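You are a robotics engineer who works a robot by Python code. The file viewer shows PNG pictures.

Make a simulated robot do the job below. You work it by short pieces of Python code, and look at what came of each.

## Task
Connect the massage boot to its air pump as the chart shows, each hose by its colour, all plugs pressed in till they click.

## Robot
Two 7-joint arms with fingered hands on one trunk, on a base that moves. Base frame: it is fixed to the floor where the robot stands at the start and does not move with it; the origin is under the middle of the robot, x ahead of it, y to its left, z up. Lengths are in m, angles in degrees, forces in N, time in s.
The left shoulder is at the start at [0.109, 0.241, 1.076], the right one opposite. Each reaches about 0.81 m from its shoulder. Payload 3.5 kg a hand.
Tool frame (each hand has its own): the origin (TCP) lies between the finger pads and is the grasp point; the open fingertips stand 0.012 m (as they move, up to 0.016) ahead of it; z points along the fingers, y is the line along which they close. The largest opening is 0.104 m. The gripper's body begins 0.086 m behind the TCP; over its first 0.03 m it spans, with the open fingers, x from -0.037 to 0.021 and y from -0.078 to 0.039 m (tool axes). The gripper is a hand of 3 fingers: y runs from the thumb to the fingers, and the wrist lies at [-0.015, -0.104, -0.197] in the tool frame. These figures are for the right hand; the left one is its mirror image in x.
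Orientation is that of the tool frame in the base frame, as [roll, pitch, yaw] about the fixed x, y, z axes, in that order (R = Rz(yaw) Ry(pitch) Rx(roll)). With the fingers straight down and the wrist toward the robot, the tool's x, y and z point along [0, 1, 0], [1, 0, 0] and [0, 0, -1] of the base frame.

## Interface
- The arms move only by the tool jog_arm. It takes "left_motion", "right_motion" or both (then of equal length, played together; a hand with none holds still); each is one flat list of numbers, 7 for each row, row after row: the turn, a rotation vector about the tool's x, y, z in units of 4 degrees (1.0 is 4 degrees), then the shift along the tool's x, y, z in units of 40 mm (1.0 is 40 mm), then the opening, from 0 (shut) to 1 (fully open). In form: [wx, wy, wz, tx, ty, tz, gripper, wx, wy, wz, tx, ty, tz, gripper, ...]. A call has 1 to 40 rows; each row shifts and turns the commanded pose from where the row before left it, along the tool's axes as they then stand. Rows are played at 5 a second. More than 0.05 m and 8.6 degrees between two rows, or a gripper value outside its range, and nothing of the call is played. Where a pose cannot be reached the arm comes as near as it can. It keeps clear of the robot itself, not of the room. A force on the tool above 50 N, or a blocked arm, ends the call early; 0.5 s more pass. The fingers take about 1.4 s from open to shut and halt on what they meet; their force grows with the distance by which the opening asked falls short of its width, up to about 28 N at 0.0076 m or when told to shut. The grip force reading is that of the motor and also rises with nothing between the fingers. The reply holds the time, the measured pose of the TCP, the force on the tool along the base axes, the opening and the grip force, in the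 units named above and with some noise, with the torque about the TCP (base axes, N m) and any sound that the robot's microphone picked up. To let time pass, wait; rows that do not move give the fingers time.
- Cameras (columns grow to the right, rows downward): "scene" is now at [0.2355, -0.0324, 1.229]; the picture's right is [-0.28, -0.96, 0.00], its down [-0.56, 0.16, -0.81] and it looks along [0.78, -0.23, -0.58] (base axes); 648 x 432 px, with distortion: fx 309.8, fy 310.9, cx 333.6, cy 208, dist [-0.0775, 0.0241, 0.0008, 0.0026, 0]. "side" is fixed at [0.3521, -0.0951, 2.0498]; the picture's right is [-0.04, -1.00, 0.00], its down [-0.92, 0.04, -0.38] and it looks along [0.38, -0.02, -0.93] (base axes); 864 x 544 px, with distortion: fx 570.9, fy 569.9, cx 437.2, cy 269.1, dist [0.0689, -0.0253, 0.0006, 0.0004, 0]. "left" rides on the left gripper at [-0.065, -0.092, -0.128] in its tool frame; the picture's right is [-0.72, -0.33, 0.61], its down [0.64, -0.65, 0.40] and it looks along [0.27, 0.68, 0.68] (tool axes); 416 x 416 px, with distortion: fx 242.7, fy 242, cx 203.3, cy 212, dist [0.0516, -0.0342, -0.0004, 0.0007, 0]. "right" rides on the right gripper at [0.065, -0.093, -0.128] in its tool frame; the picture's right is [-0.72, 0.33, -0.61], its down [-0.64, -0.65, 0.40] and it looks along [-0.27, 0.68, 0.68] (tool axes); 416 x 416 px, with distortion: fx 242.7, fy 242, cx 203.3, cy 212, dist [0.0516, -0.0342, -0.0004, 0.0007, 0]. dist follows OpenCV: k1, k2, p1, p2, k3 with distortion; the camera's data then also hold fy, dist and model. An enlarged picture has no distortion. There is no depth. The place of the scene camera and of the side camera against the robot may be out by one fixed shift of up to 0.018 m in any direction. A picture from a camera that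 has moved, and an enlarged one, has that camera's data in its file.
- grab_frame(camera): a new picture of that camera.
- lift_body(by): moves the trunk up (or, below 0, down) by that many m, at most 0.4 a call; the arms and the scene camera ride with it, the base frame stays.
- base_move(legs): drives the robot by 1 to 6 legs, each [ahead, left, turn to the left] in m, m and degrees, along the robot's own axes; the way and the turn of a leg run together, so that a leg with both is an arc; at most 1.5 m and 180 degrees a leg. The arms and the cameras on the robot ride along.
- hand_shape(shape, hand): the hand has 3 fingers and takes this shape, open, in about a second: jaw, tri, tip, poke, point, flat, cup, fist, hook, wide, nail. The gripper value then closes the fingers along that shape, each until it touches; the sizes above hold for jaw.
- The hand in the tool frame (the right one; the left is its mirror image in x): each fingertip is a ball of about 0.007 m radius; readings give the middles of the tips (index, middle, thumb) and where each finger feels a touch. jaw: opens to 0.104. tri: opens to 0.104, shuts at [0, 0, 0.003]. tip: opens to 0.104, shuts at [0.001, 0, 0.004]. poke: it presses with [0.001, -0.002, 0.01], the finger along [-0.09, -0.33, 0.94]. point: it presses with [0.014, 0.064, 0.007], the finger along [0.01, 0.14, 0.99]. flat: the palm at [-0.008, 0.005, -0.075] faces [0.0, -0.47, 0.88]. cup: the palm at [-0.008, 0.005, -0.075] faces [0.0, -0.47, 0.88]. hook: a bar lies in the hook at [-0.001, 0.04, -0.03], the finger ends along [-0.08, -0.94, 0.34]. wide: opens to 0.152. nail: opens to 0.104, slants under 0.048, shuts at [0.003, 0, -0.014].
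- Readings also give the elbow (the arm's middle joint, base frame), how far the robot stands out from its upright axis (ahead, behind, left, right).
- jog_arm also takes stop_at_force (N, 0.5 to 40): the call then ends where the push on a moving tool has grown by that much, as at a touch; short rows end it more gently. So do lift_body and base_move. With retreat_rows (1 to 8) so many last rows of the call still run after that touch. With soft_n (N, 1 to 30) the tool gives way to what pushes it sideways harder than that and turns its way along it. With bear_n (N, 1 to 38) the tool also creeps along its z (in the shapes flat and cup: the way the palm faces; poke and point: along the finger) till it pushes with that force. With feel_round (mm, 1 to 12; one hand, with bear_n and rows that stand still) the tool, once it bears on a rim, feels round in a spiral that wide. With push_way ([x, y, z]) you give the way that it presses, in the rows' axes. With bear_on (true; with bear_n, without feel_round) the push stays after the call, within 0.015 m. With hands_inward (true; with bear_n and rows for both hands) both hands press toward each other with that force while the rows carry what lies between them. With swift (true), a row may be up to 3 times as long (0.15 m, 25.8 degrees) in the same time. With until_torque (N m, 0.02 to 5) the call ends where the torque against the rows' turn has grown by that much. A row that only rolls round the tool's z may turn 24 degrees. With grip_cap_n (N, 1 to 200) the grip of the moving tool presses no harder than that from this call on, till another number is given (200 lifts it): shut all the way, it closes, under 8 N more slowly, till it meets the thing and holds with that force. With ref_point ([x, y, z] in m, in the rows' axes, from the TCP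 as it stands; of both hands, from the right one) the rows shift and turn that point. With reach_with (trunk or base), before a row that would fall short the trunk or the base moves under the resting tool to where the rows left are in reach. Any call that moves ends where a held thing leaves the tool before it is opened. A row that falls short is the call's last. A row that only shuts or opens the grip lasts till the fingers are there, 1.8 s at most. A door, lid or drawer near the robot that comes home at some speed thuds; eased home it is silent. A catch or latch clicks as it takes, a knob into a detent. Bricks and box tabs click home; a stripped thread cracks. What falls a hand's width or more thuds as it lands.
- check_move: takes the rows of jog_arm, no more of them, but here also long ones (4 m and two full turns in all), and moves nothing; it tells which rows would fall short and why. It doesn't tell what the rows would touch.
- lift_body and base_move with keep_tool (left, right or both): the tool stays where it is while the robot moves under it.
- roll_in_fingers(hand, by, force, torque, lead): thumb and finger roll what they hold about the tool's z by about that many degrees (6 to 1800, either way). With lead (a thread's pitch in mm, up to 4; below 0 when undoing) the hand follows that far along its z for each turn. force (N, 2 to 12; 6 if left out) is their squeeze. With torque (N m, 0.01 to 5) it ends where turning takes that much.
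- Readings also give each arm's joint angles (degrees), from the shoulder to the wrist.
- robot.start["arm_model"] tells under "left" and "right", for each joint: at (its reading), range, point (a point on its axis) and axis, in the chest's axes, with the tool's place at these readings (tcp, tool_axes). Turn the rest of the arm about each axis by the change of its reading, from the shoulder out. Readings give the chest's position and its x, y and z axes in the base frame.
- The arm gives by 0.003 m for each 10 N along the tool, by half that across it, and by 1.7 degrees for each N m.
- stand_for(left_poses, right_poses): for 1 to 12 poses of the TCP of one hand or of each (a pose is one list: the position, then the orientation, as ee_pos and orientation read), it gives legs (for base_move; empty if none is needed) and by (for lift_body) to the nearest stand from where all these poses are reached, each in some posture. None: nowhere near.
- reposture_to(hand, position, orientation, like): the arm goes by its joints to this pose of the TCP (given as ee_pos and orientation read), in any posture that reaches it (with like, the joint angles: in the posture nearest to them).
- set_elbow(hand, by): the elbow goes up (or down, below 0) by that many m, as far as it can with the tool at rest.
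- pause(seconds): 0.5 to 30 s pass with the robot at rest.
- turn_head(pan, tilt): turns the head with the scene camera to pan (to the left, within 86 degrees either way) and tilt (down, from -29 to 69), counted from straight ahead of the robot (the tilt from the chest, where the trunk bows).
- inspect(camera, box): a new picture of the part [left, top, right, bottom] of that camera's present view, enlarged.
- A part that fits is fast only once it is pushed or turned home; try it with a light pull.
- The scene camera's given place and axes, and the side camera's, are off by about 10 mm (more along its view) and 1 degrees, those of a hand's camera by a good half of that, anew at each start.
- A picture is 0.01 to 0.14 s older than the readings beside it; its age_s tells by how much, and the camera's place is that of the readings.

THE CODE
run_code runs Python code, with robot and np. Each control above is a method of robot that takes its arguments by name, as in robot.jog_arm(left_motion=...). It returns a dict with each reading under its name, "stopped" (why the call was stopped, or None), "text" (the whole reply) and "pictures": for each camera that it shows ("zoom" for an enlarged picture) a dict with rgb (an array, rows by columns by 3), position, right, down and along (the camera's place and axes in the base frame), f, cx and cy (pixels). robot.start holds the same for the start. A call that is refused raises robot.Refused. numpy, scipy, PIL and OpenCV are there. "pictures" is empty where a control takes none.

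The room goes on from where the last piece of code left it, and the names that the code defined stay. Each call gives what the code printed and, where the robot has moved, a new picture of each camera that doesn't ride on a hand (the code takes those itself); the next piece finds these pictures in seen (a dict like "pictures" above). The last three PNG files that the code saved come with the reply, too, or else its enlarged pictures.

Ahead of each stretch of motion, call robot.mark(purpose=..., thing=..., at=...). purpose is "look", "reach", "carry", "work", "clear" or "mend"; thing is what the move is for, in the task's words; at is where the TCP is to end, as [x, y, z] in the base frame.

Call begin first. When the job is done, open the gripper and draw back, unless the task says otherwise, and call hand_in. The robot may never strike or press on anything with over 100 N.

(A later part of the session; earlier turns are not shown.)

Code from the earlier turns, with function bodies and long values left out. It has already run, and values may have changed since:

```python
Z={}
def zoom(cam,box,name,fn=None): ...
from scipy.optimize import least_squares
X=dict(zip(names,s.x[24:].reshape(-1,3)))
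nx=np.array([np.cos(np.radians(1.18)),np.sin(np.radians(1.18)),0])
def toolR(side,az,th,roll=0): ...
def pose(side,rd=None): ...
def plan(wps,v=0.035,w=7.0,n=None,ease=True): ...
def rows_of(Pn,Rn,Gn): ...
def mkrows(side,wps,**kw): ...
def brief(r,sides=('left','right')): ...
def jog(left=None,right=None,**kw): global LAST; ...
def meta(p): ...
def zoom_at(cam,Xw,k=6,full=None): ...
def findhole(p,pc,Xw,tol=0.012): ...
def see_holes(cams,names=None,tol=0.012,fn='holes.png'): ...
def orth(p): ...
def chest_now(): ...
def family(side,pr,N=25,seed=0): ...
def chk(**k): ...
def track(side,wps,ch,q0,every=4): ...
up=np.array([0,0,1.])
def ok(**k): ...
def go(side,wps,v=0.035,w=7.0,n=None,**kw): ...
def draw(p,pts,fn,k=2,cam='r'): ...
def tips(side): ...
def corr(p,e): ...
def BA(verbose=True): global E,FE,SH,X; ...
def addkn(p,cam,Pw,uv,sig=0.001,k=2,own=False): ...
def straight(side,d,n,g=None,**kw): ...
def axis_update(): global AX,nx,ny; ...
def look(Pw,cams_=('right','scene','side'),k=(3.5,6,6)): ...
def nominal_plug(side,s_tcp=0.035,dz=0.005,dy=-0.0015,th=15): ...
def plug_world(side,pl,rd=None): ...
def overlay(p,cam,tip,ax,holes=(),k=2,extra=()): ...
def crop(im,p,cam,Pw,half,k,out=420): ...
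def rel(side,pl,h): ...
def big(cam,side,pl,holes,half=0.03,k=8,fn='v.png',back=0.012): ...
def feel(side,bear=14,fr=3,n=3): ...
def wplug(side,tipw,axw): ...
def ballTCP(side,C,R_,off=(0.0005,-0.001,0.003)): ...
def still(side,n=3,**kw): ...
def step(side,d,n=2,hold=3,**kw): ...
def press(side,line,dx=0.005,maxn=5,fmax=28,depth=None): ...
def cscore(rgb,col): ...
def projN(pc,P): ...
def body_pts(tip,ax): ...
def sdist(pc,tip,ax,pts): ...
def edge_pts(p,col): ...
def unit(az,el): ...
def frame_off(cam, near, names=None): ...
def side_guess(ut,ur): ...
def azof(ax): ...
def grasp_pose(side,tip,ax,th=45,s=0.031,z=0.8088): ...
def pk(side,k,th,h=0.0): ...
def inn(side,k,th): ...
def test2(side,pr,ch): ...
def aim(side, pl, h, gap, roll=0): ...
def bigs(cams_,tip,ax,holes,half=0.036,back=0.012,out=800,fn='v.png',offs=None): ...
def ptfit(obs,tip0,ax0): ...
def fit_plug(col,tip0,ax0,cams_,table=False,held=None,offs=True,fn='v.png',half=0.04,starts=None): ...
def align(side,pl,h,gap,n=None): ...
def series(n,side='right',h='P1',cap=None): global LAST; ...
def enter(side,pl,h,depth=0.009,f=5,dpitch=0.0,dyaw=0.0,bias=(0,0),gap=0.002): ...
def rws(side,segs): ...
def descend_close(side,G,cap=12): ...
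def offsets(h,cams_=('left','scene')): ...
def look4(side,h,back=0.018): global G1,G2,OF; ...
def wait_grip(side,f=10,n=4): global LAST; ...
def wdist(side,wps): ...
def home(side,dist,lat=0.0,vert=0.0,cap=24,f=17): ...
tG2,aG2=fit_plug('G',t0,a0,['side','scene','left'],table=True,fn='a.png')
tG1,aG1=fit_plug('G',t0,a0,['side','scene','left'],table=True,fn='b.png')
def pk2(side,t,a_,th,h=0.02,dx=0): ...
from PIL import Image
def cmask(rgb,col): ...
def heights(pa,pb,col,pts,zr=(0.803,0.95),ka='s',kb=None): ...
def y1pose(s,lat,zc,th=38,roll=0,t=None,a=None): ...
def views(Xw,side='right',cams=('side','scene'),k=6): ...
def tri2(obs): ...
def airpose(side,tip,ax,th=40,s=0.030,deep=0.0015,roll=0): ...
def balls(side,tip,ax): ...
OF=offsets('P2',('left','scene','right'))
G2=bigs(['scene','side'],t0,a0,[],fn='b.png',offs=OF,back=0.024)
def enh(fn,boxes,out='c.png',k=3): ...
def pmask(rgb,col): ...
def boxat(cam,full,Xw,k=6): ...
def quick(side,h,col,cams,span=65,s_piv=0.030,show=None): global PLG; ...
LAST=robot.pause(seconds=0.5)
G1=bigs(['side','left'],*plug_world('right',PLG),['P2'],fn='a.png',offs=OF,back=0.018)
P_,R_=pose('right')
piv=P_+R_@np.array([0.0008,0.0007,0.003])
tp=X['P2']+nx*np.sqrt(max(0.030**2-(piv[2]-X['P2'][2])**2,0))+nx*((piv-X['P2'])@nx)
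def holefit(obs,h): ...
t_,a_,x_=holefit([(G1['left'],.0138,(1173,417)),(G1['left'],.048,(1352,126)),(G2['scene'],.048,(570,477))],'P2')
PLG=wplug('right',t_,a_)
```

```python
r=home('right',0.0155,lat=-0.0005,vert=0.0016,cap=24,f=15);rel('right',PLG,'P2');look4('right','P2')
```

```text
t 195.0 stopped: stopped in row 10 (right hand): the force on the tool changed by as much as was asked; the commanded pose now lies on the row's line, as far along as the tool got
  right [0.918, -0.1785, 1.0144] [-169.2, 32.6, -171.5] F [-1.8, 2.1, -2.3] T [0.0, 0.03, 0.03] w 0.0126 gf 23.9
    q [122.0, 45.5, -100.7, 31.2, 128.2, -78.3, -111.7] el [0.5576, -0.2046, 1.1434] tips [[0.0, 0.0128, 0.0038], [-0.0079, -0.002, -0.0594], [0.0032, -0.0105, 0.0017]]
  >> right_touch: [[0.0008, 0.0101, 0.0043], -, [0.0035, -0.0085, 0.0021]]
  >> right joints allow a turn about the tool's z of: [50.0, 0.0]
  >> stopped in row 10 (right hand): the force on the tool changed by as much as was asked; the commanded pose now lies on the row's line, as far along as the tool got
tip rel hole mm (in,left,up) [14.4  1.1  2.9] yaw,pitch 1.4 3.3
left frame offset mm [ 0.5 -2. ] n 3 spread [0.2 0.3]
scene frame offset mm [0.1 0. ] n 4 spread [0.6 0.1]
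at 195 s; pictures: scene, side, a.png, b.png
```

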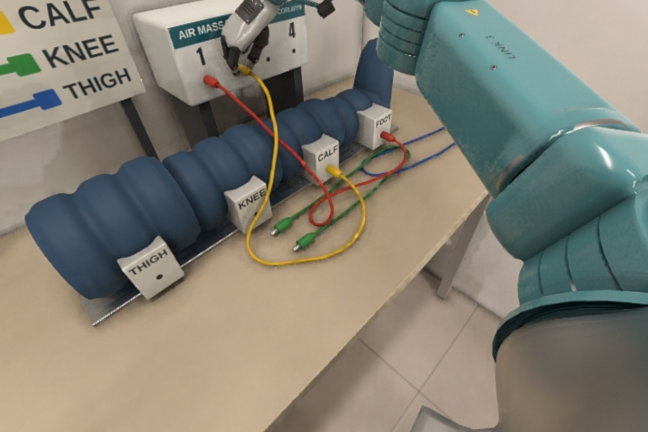

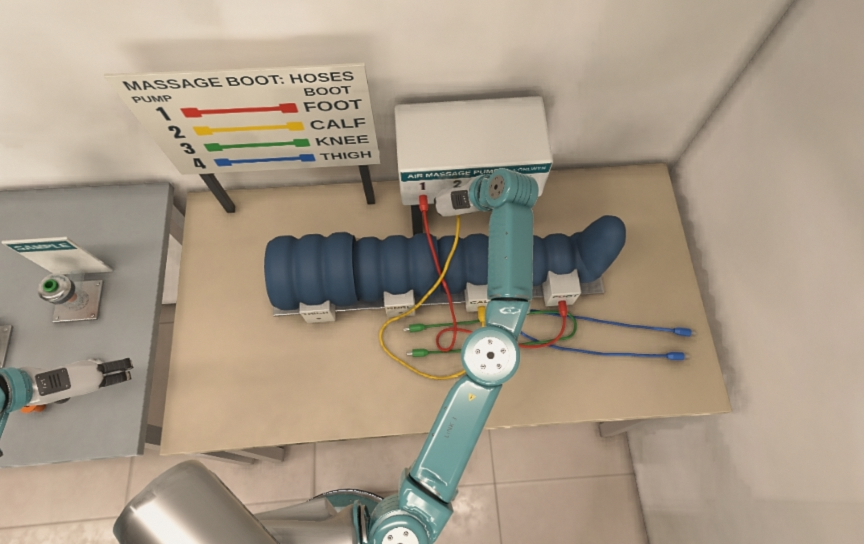

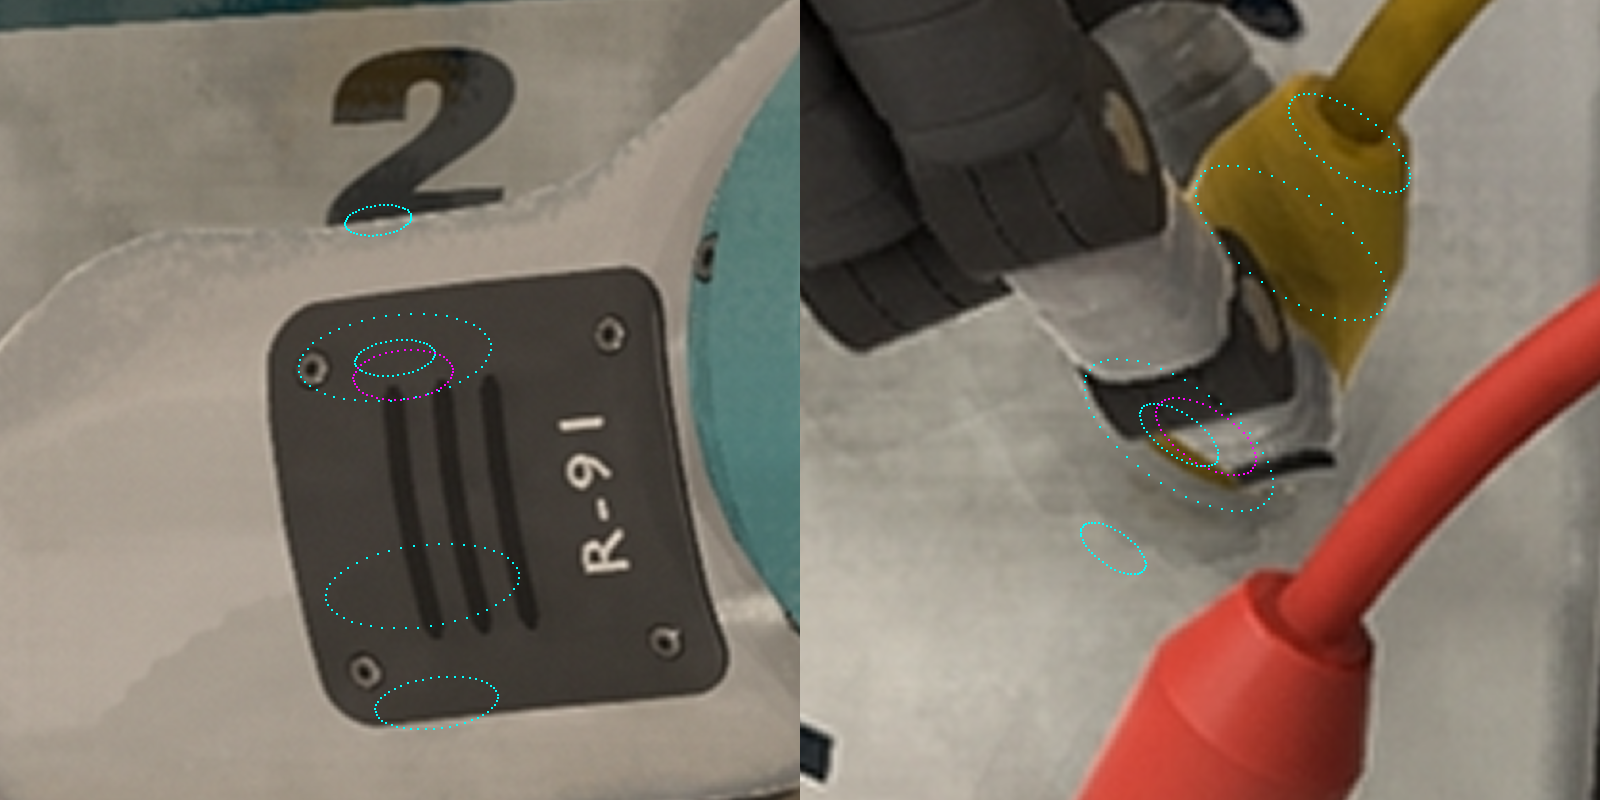

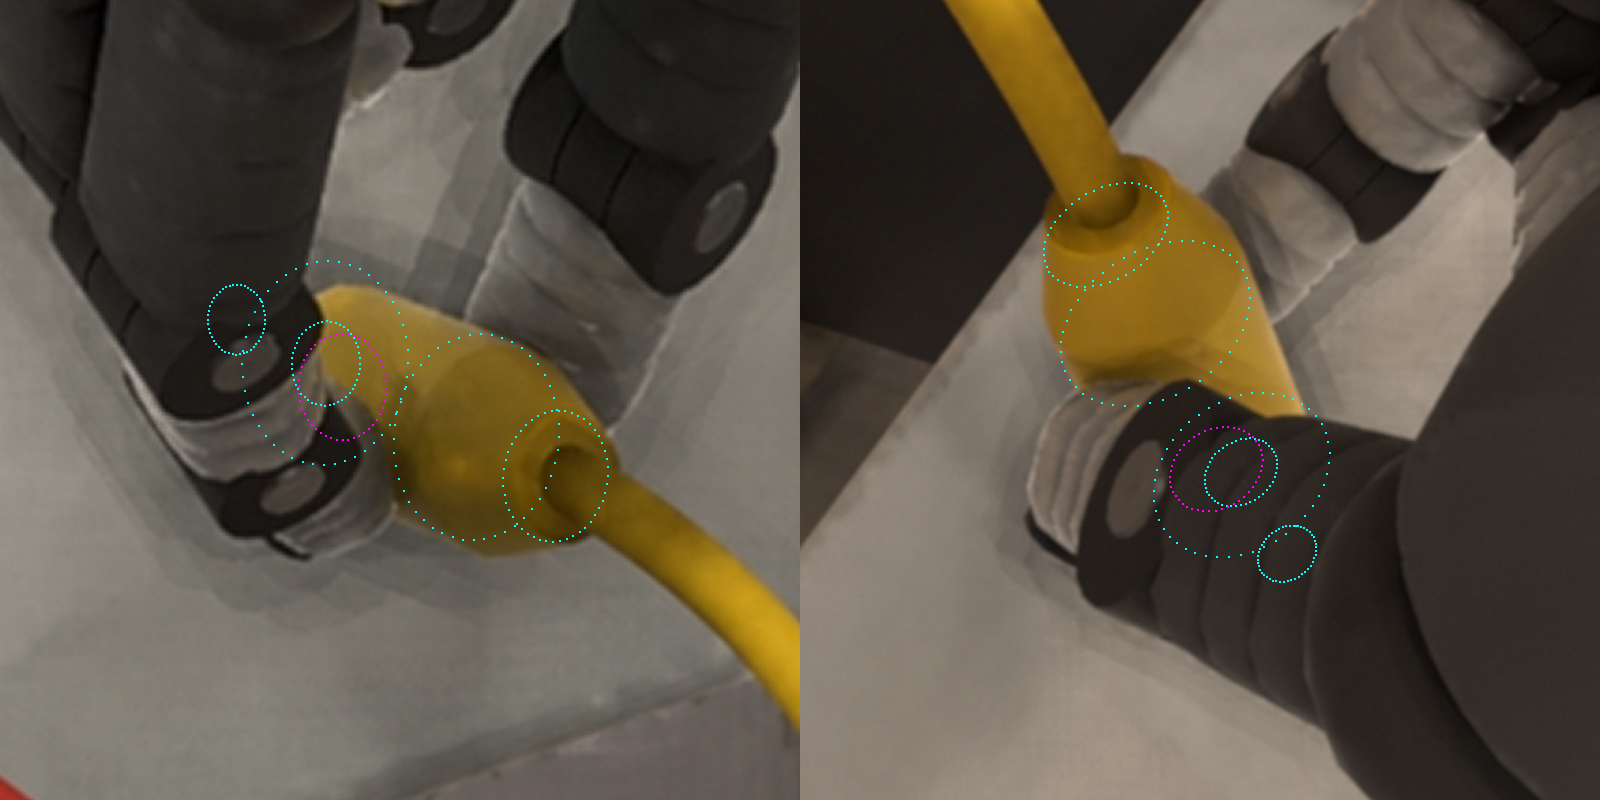

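```python
t_,a_,x_=holefit([(G1['left'],.048,(1360,122)),(G2['scene'],.048,(566,482))],'P2')
PLG=wplug('right',t_,a_);P_,R_=pose('right')
for tp in LAST['right_fingertips']:
    w=P_+R_@np.array(tp);d=w-X['P2'];print((np.array([d@nx,d@ny,d[2]])*1000).round(1))
print(r['text'])
p=zoom_at('left',X['P2']+up*0.03-nx*0.02,k=6);Image.fromarray(p['rgb']).resize((832,832),Image.BICUBIC).save('a.png')
p=zoom_at('scene',X['P2']+up*0.03-nx*0.02,k=4);Image.fromarray(p['rgb']).resize((1296,864),Image.BICUBIC).save('b.png')
```

```text
res [-0.1  0.   0.1  0.1] depth 11.8 yaw -0.9 pitch -0.6
[-13.6  13.3  -1.6]
[-41.3   7.   57.3]
[-16.8  -9.8   2.1]
clock: 195.0
left_ee_pos: [0.5783, 0.46, 1.0362]
left_orientation: [179.0, -14.0, 17.3]
left_contact_force: [0.0, 0.6, -0.6]
left_ft_torque: [0.01, -0.02, 0.0]
left_grip_width: 0.0503
left_grasp_force: 0.0
left_shape: jaw
left_fingertips: [[-0.0054, 0.0323, 0.0037], [0.0106, 0.0328, 0.0044], [-0.0007, -0.0323, 0.0034]]
left_joint angles: [99.5, 63.8, -52.2, 117.7, 110.2, -80.7, -28.9]
left_elbow: [0.3326, 0.7075, 1.0842]
right_ee_pos: [0.918, -0.1785, 1.0144]
right_orientation: [-169.2, 32.6, -171.5]
right_contact_force: [-1.8, 2.1, -2.3]
right_ft_torque: [0.0, 0.03, 0.03]
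right_grip_width: 0.0126
right_grasp_force: 23.9
right_shape: tip
right_fingertips: [[0.0, 0.0128, 0.0038], [-0.0079, -0.002, -0.0594], [0.0032, -0.0105, 0.0017]]
right_touch: [[0.0008, 0.0101, 0.0043], -, [0.0035, -0.0085, 0.0021]]
right_joint angles: [122.0, 45.5, -100.7, 31.2, 128.2, -78.3, -111.7]
right_elbow: [0.5576, -0.2046, 1.1434]
right joints allow a turn about the tool's z of: [50.0, 0.0]
trunk travel left (down, up): [-0.178, 0.576]
robot x, y, heading: [0.1589, 0.1713, 9.7]
stands out: [0.704, 0.24, 0.575, 0.591]
chest position: [0.2474, 0.1851, 1.083]
chest axes: [[0.9555, 0.1628, -0.2461], [-0.168, 0.9858, -0.0002], [0.2425, 0.0415, 0.9693]]
head pan, tilt: [-54.1, 44.0]
stopped in row 10 (right hand): the force on the tool changed by as much as was asked; the commanded pose now lies on the row's line, as far along as the tool got
at 195 s; pictures: a.png, b.png
```

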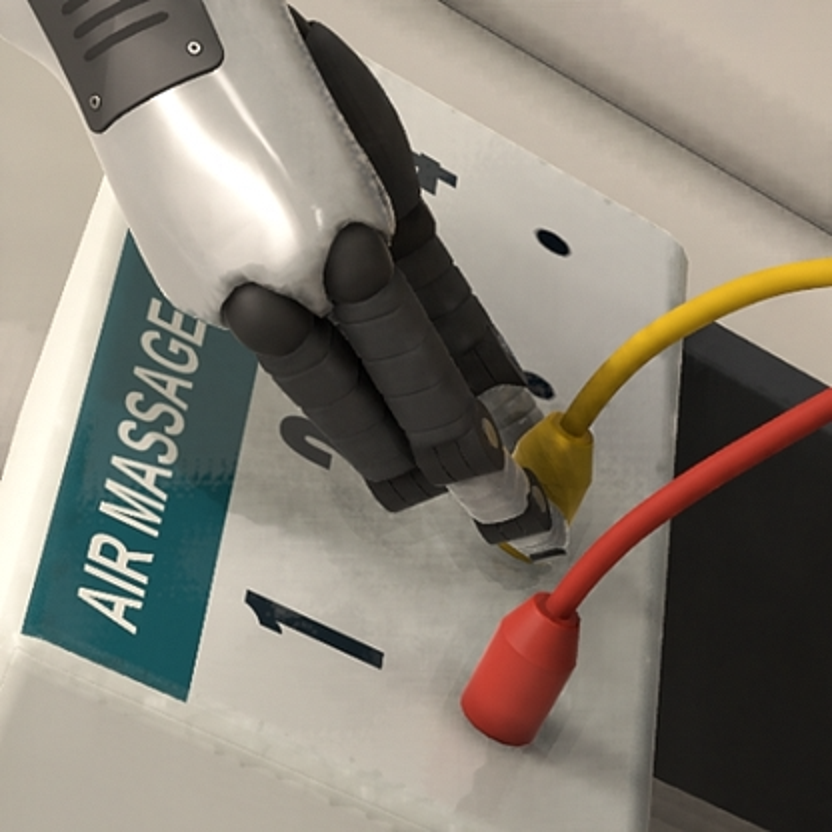

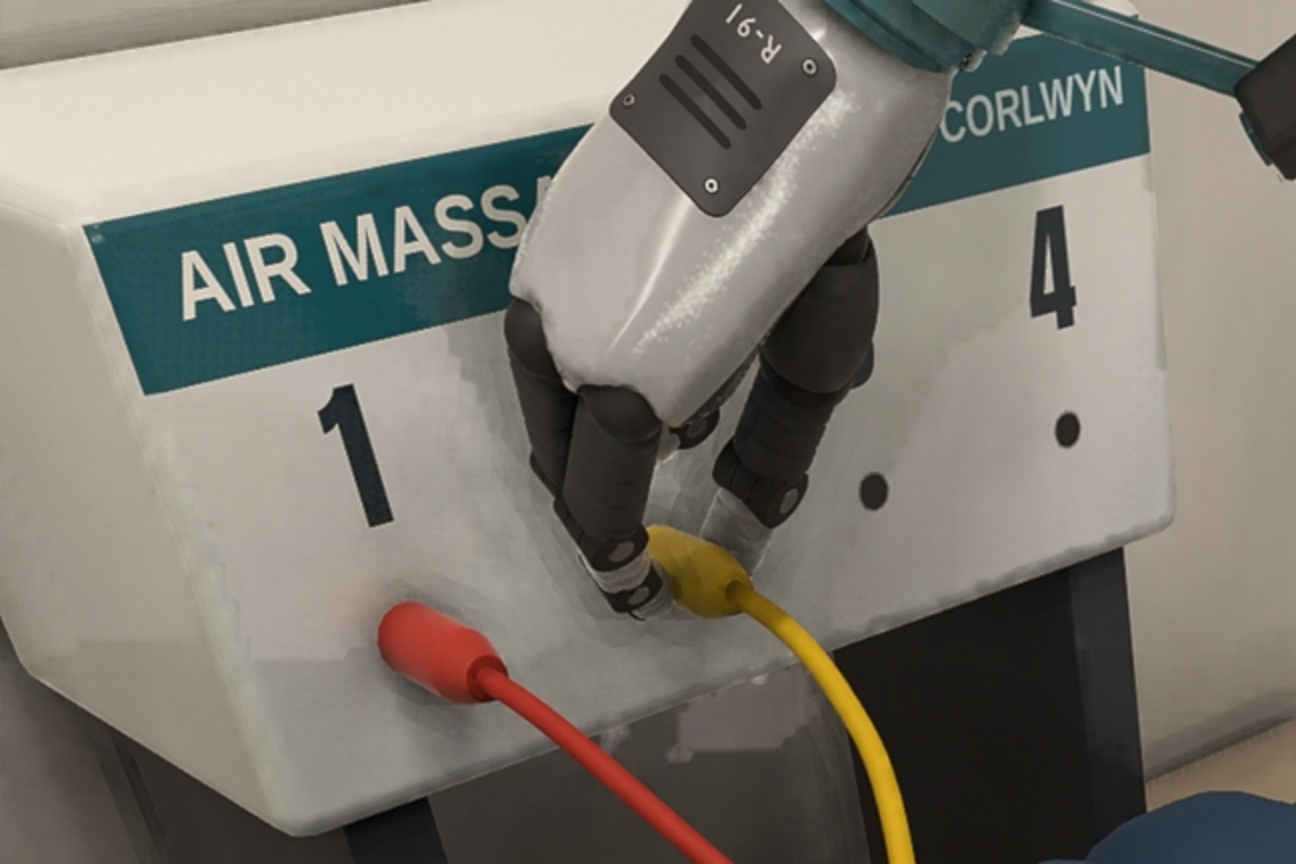

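```python
rows=rws('right',[(-up*0.0008+ny*0.0003+nx*0.001,1),(nx*0.007-ny*0.0004,4),(nx*0,2)])
print(ok(right_motion=rows))
r=jog(right=rows,grip_cap_n=26,stop_at_force=22);rel('right',PLG,'P2');look4('right','P2')
```

```text
True
t 196.5 stopped: None
  right [0.9222, -0.1788, 1.0164] [-169.1, 32.8, -171.7] F [-14.1, 3.7, -3.6] T [0.01, 0.07, 0.11] w 0.0123 gf 25.7
    q [121.1, 42.9, -99.9, 26.0, 128.5, -79.6, -113.7] el [0.5628, -0.1911, 1.1444] tips [[0.001, 0.0135, 0.004], [-0.0079, -0.002, -0.0594], [0.0048, -0.0105, 0.0015]]
  >> left_mean force: [0.18, -0.34, 0.4]
  >> right_mean force: [-13.97, 3.22, -3.38]
  >> right_touch: [[0.0007, 0.0109, 0.004], -, [0.0042, -0.0068, 0.0023]]
  >> right joints allow a turn about the tool's z of: [50.0, 0.0]
  >> heard: snap
tip rel hole mm (in,left,up) [16.  -0.7  2. ] yaw,pitch -1.1 -0.4
left frame offset mm [ 1.5 -2.4] n 3 spread [0.2 0.1]
scene frame offset mm [0.1 0.1] n 4 spread [0.5 0.2]
at 197 s; pictures: scene, side, a.png, b.png
```

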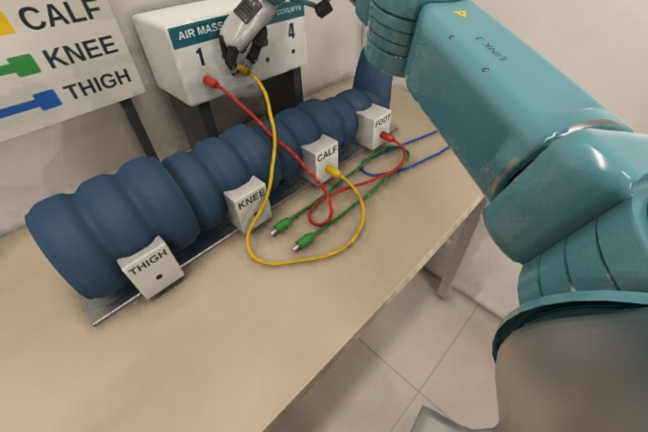

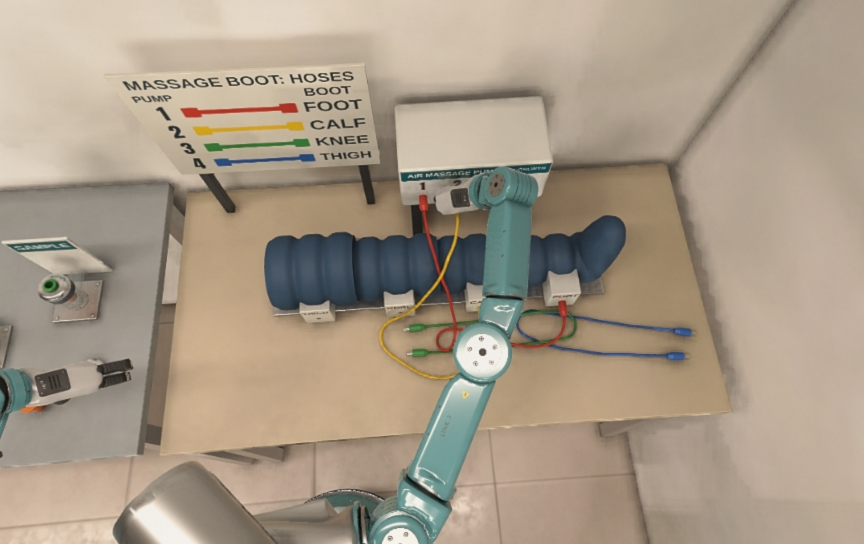

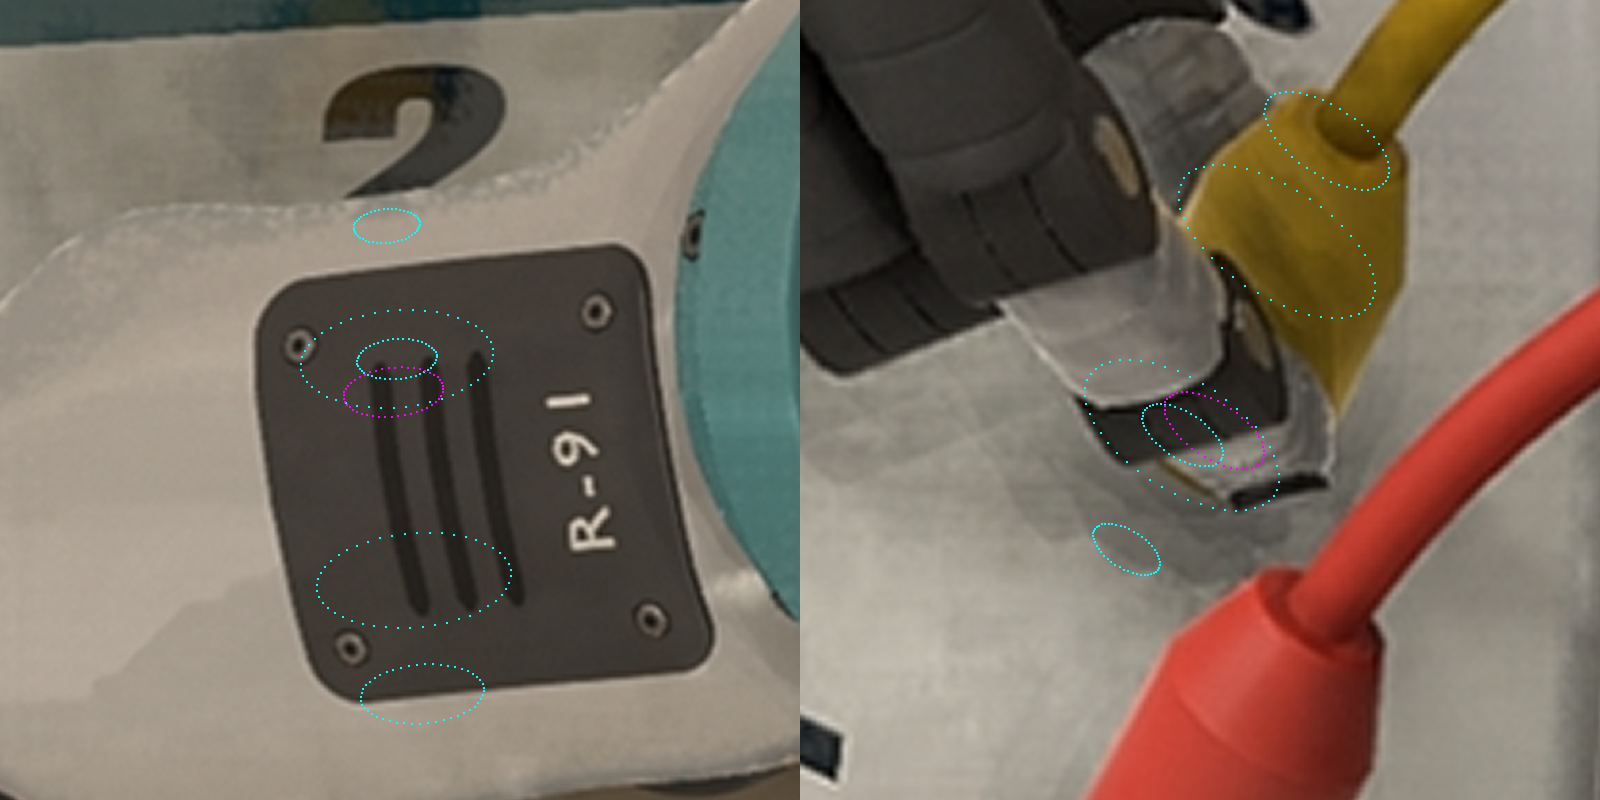

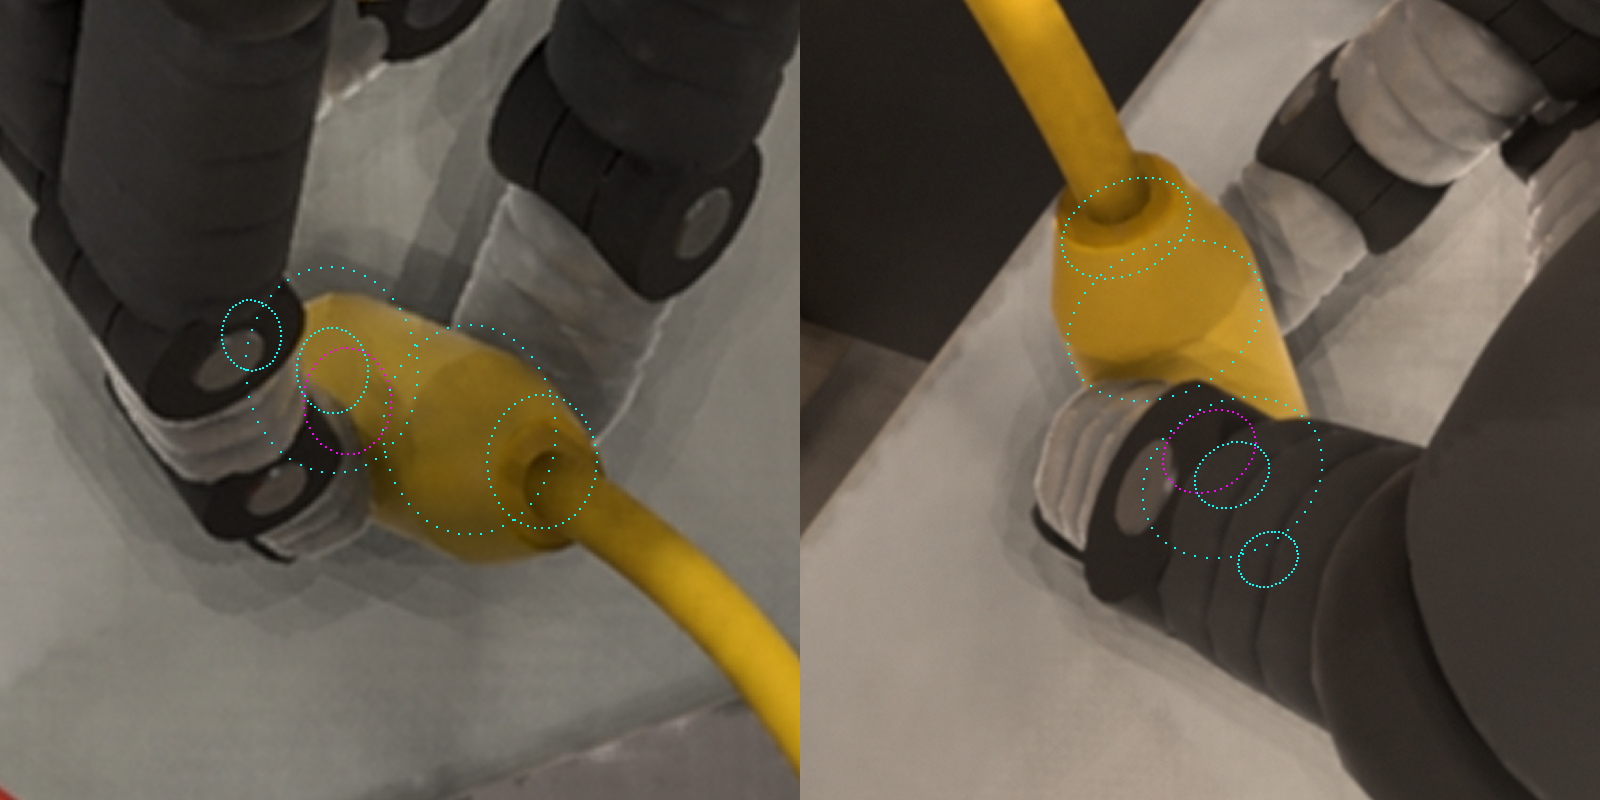

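```python
robot.mark(purpose='work',thing='light pull on the yellow plug in pump socket 2',at=[float(x) for x in pose('right')[0]-nx*0.006])
step('right',-nx*0.0105+ny*0.001-up*0.0008,n=3,hold=2)
look4('right','P2')
```

```text
t 197.6 stopped: None
  right [0.9193, -0.1801, 1.0132] [-168.9, 33.4, -171.9] F [6.1, 0.6, 0.6] T [0.03, -0.05, 0.01] w 0.0117 gf 26.3
    q [122.1, 47.7, -100.2, 35.4, 127.2, -75.9, -110.0] el [0.5544, -0.2157, 1.1436] tips [[0.0006, 0.0144, 0.0041], [-0.0079, -0.002, -0.0594], [0.0023, -0.0111, 0.0021]]
  >> left_mean force: [-0.21, 0.09, -0.4]
  >> right_mean force: [6.32, 1.01, 1.1]
  >> right_touch: [[0.0002, 0.0095, 0.0039], -, [0.0015, -0.0071, 0.0018]]
  >> right joints allow a turn about the tool's z of: [50.0, -10.0]
left frame offset mm [-0.1 -2.7] n 3 spread [0.2 0.4]
scene frame offset mm [0.2 0.1] n 4 spread [0.6 0.1]
at 198 s; pictures: scene, side, a.png, b.png
```

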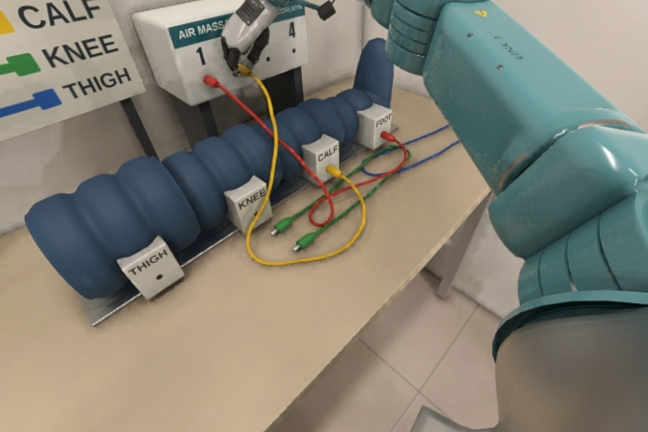

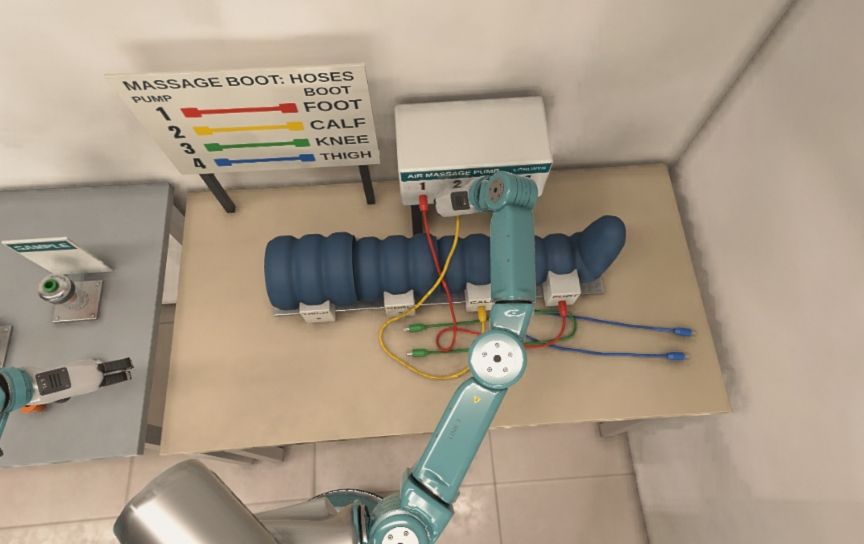

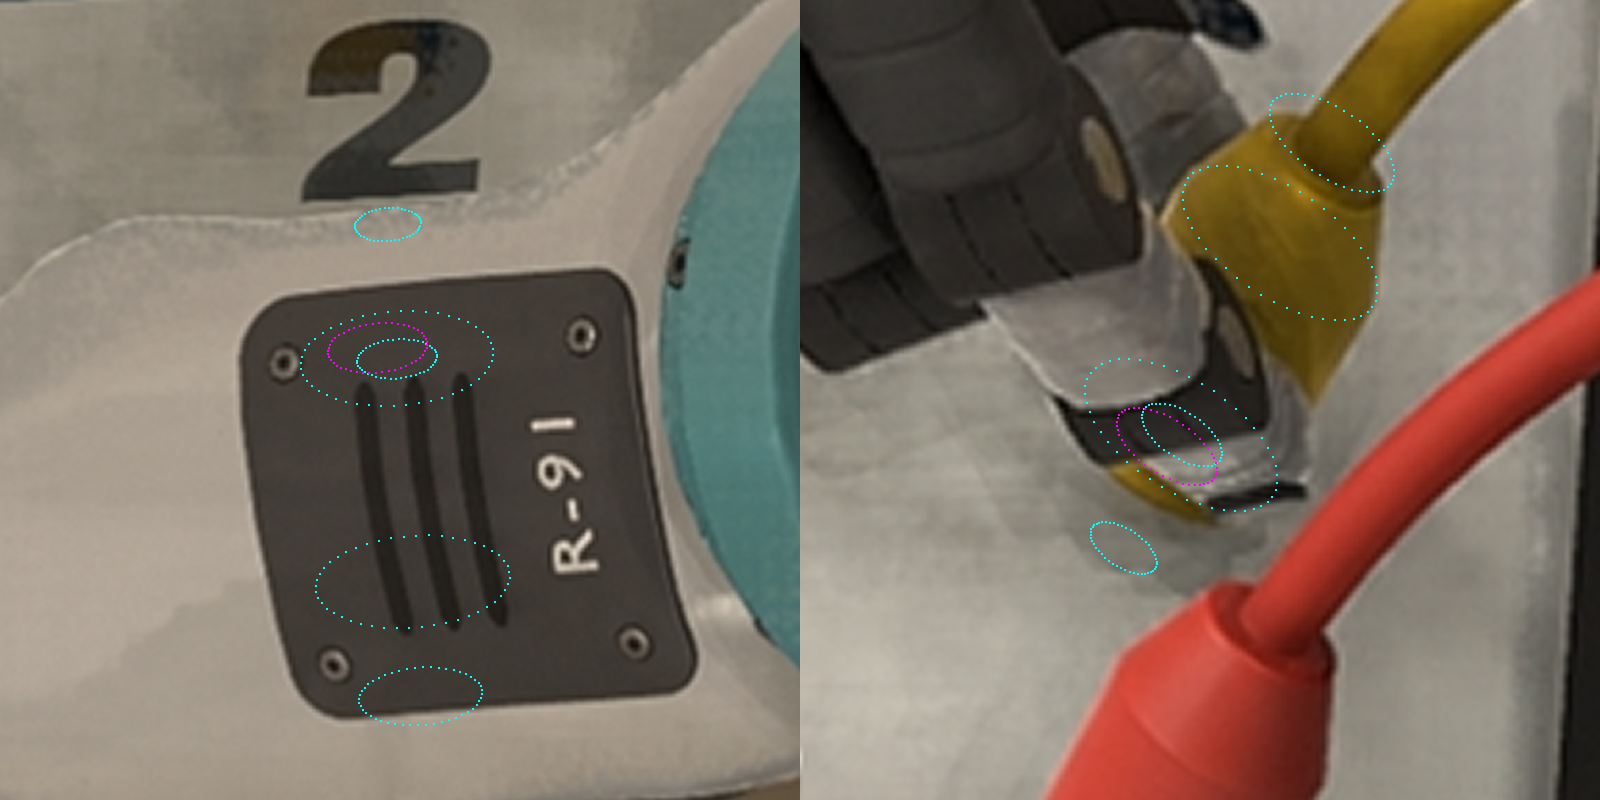

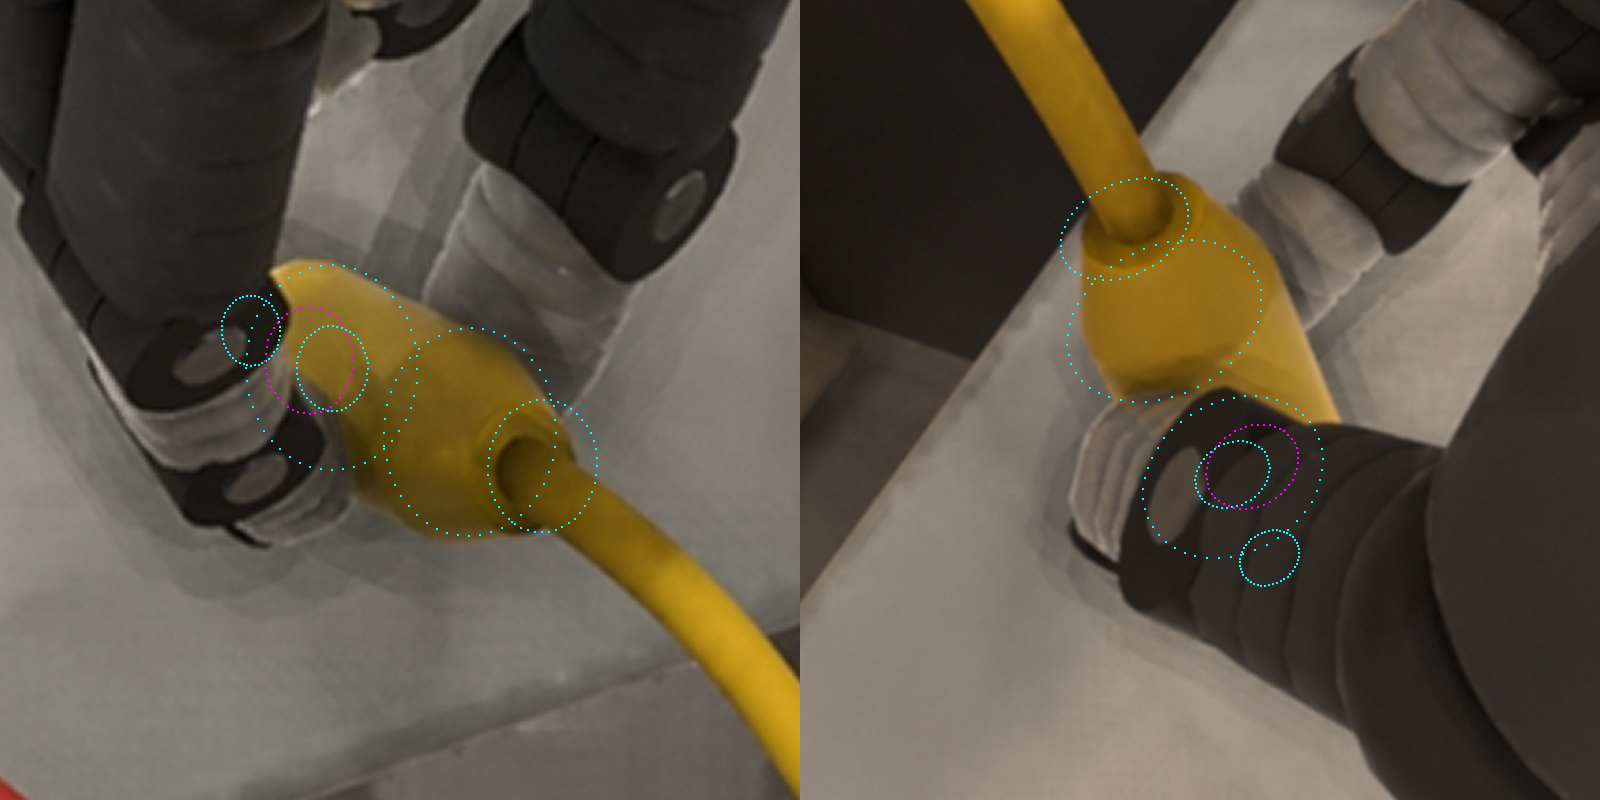

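```python
P_,R_=pose('right');Pe=np.array([0.70,-0.17,1.05])
robot.mark(purpose='clear',thing='yellow plug in pump socket 2',at=[float(x) for x in Pe])
jog(right=[0,0,0]+[float(x) for x in R_.T@nx*0.002/0.04]+[0.0]+[0,0,0,0,0,0,0.3],grip_cap_n=200)
P_,R_=pose('right')
wp=[(P_-R_[:,2]*0.028-nx*0.005,R_,0.3),(np.array([0.84,-0.178,1.05]),toolR('right',5,30,-5),0.33),(Pe,toolR('right',12,24),0.33)]
print(wdist('right',wp));go('right',wp,v=0.035)
p=zoom('side',[350,270,530,384],'y1','a.png')
p=zoom('scene',[215,160,395,280],'y1s','b.png')
```

```text
t 199.3 stopped: None
  right [0.919, -0.1804, 1.0131] [-169.0, 33.3, -171.9] F [-0.4, -0.3, -0.9] T [0.01, 0.01, 0.01] w 0.0323 gf 0.1
    q [121.9, 47.0, -100.0, 34.2, 127.3, -76.5, -110.4] el [0.556, -0.2119, 1.1419] tips [[-0.0001, 0.0231, 0.0034], [-0.009, -0.0026, -0.0491], [-0.0001, -0.0231, 0.0035]]
  >> right joints allow a turn about the tool's z of: [50.0, 0.0]
[0.572 0.566 0.552 0.539 0.522 0.504 0.486 0.468 0.456 0.45 ]
t 201.8 stopped: None
  right [0.6977, -0.1691, 1.0508] [-180.0, 24.0, -168.2] F [0.5, 0.4, -0.6] T [0.01, 0.01, -0.01] w 0.035 gf 0.1
    q [136.6, 83.4, -95.1, 90.4, 128.7, -89.4, -84.2] el [0.4112, -0.3324, 1.1116] tips [[-0.0002, 0.0236, 0.0036], [-0.0093, -0.0035, -0.0469], [-0.0002, -0.0251, 0.0025]]
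  >> right joints allow a turn about the tool's z of: [230.0, -110.0]
   err mm [-2.3  0.9  0.8] deg [-0.   0.  -0.2]
at 202 s; pictures: scene, side, a.png, b.png
```

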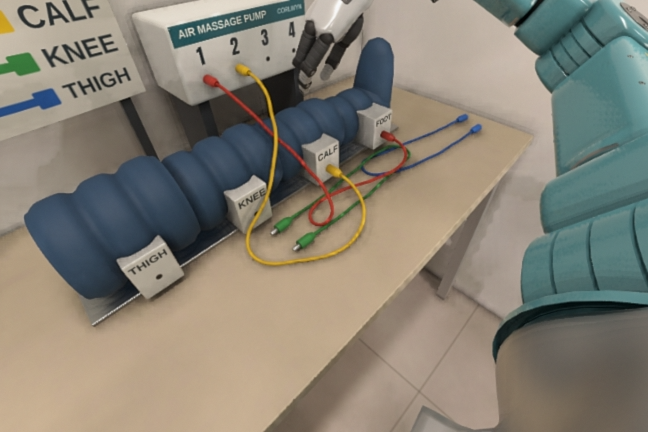

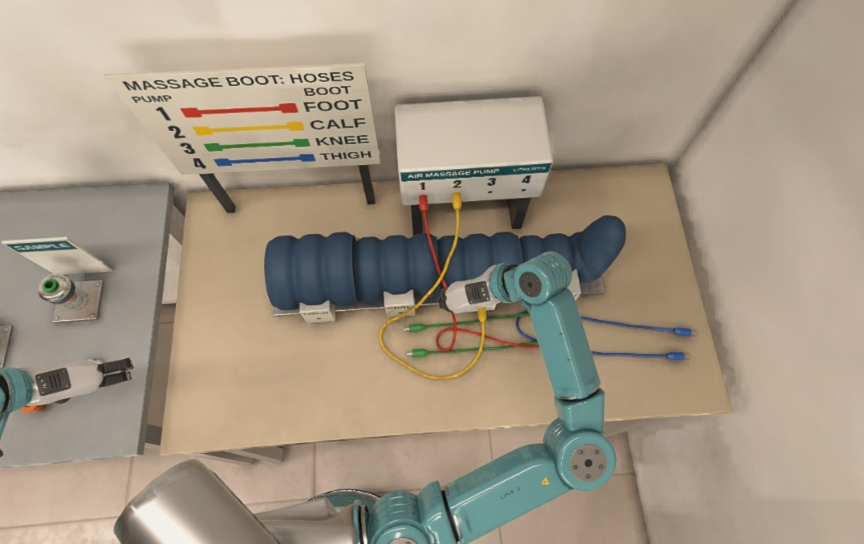

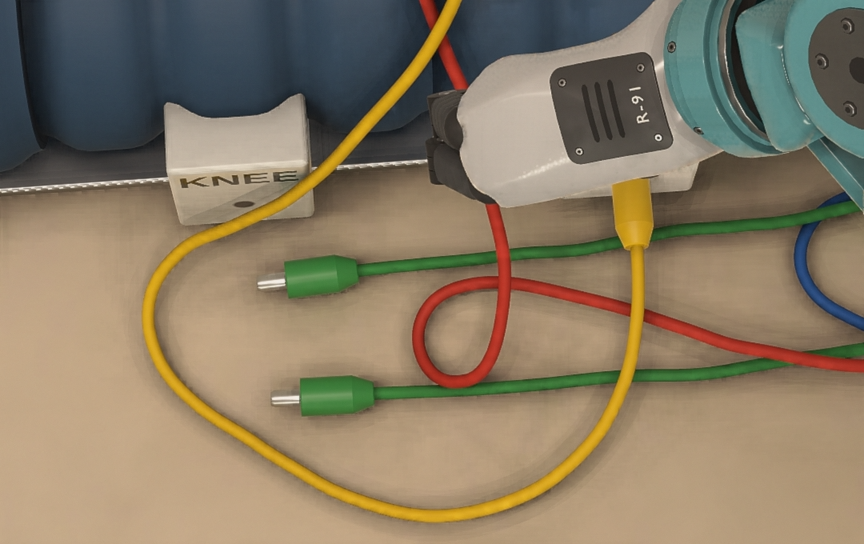

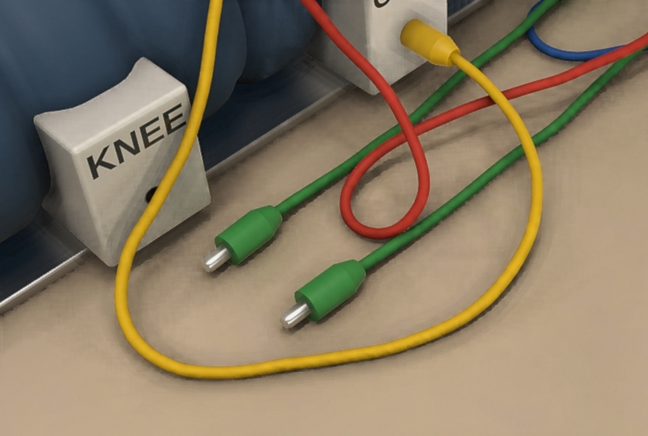

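```python
heights(Z['y1'],Z['y1s'],'Y',[(450,8),(415,65),(370,120),(330,165),(300,190),(270,209),(245,221),(215,233),(185,247),(160,275),(149,315),(160,365),(200,408),(260,447),(340,493),(440,516),(520,495),(590,445),(625,385),(637,310)],zr=(0.803,0.98))
print('red');heights(Z['y1'],Z['y1s'],'R',[(495,215),(504,270),(498,340),(480,372),(455,381),(425,360),(419,325),(440,295),(480,284),(560,292)])
print(X['KNEE'])
tG1,aG1=fit_plug('G',tG1,aG1,['side','scene','left'],table=True,fn='a.png')[:2]
tG2,aG2=fit_plug('G',tG2,aG2,['side','scene','left'],table=True,fn='b.png')[:2]
p=zoom_at('left',X['KNEE']-nx*0.03,k=3);Image.fromarray(p['rgb']).resize((832,832),Image.BICUBIC).save('c.png')
```

```text
(450, 8) [(0.844, -0.151, 0.803), (0.841, -0.151, 0.811), (0.836, -0.15, 0.824)]
(415, 65) [(0.808, -0.132, 0.823), (0.807, -0.132, 0.824), (0.807, -0.132, 0.825), (0.804, -0.132, 0.833)]
(370, 120) [(0.768, -0.109, 0.859), (0.765, -0.109, 0.868), (0.761, -0.109, 0.879), (0.755, -0.109, 0.897)]
(330, 165) [(0.738, -0.09, 0.887), (0.736, -0.09, 0.892), (0.731, -0.09, 0.908), (0.731, -0.09, 0.909)]
(300, 190) [(0.731, -0.076, 0.874)]
(270, 209) [(0.726, -0.061, 0.864)]
(245, 221) [(0.724, -0.05, 0.855)]
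(215, 233) [(0.722, -0.035, 0.845)]
(185, 247) [(0.719, -0.02, 0.833)]
(160, 275) [(0.711, -0.007, 0.816), (0.711, -0.007, 0.817), (0.711, -0.007, 0.818), (0.711, -0.007, 0.819)]
(149, 315) [(0.694, -0.001, 0.812), (0.67, -0.008, 0.896)]
(160, 365) [(0.671, -0.006, 0.807), (0.63, -0.018, 0.966)]
(200, 408) [(0.65, -0.024, 0.804), (0.65, -0.024, 0.805)]
(260, 447) [(0.63, -0.051, 0.805)]
(340, 493) [(0.607, -0.087, 0.803)]
(440, 516) [(0.593, -0.132, 0.807), (0.569, -0.129, 0.931)]
(520, 495) [(0.602, -0.17, 0.804), (0.592, -0.167, 0.853), (0.592, -0.167, 0.854), (0.591, -0.167, 0.855)]
(590, 445) [(0.623, -0.203, 0.807), (0.62, -0.202, 0.817), (0.62, -0.202, 0.818), (0.62, -0.202, 0.819)]
(625, 385) [(0.645, -0.22, 0.828)]
(637, 310) [(0.677, -0.227, 0.839)]
red
(495, 215) [(0.714, -0.163, 0.878)]
(504, 270) [(0.708, -0.169, 0.806), (0.708, -0.169, 0.807), (0.692, -0.166, 0.863)]
(498, 340) [(0.666, -0.162, 0.838), (0.66, -0.161, 0.863)]
(480, 372) [(0.657, -0.154, 0.816), (0.657, -0.154, 0.817), (0.657, -0.154, 0.818), (0.657, -0.154, 0.819)]
(455, 381) [(0.654, -0.142, 0.814), (0.654, -0.142, 0.815), (0.654, -0.142, 0.816), (0.642, -0.141, 0.863)]
(425, 360) [(0.667, -0.129, 0.804), (0.667, -0.129, 0.805), (0.648, -0.128, 0.88), (0.642, -0.127, 0.905)]
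(419, 325) [(0.684, -0.127, 0.805), (0.684, -0.127, 0.806), (0.673, -0.127, 0.845), (0.653, -0.125, 0.919)]
(440, 295) [(0.698, -0.138, 0.805), (0.698, -0.138, 0.806), (0.697, -0.138, 0.809), (0.669, -0.135, 0.908)]
(480, 284) [(0.699, -0.157, 0.816), (0.699, -0.157, 0.817), (0.681, -0.154, 0.88)]
(560, 292) [(0.691, -0.193, 0.824)]
[ 0.7357 -0.0486  0.843 ]
scene frame offset mm [-0.8 -0.2] n 4 spread [0.6 0.2]
left frame offset mm [ 1.1 -0.8] n 4 spread [0.4 0.1]
  side inliers 277 / 325 extra offset mm [-0.1 -0.1]
  scene inliers 339 / 468 extra offset mm [ 0.9 -0.2]
  left inliers 149 / 287 extra offset mm [-0.5 -0.4]
tip [ 0.7066 -0.0521  0.8095] az 95.0 el 0.0 sd mm [0.1 0.1 4. ] deg [ 0.1 10. ]
scene frame offset mm [-0.7 -0.1] n 4 spread [0.6 0.2]
left frame offset mm [ 1.1 -0.8] n 4 spread [0.4 0.1]
  side inliers 267 / 317 extra offset mm [-0.1 -0. ]
  scene inliers 359 / 499 extra offset mm [ 0.9 -0.2]
  left inliers 148 / 308 extra offset mm [-0.4 -0.4]
tip [ 0.6513 -0.0569  0.8095] az 90.3 el -0.0 sd mm [0.1 0.1 4. ] deg [ 0.1 10. ]
at 202 s; pictures: a.png, b.png, c.png
```

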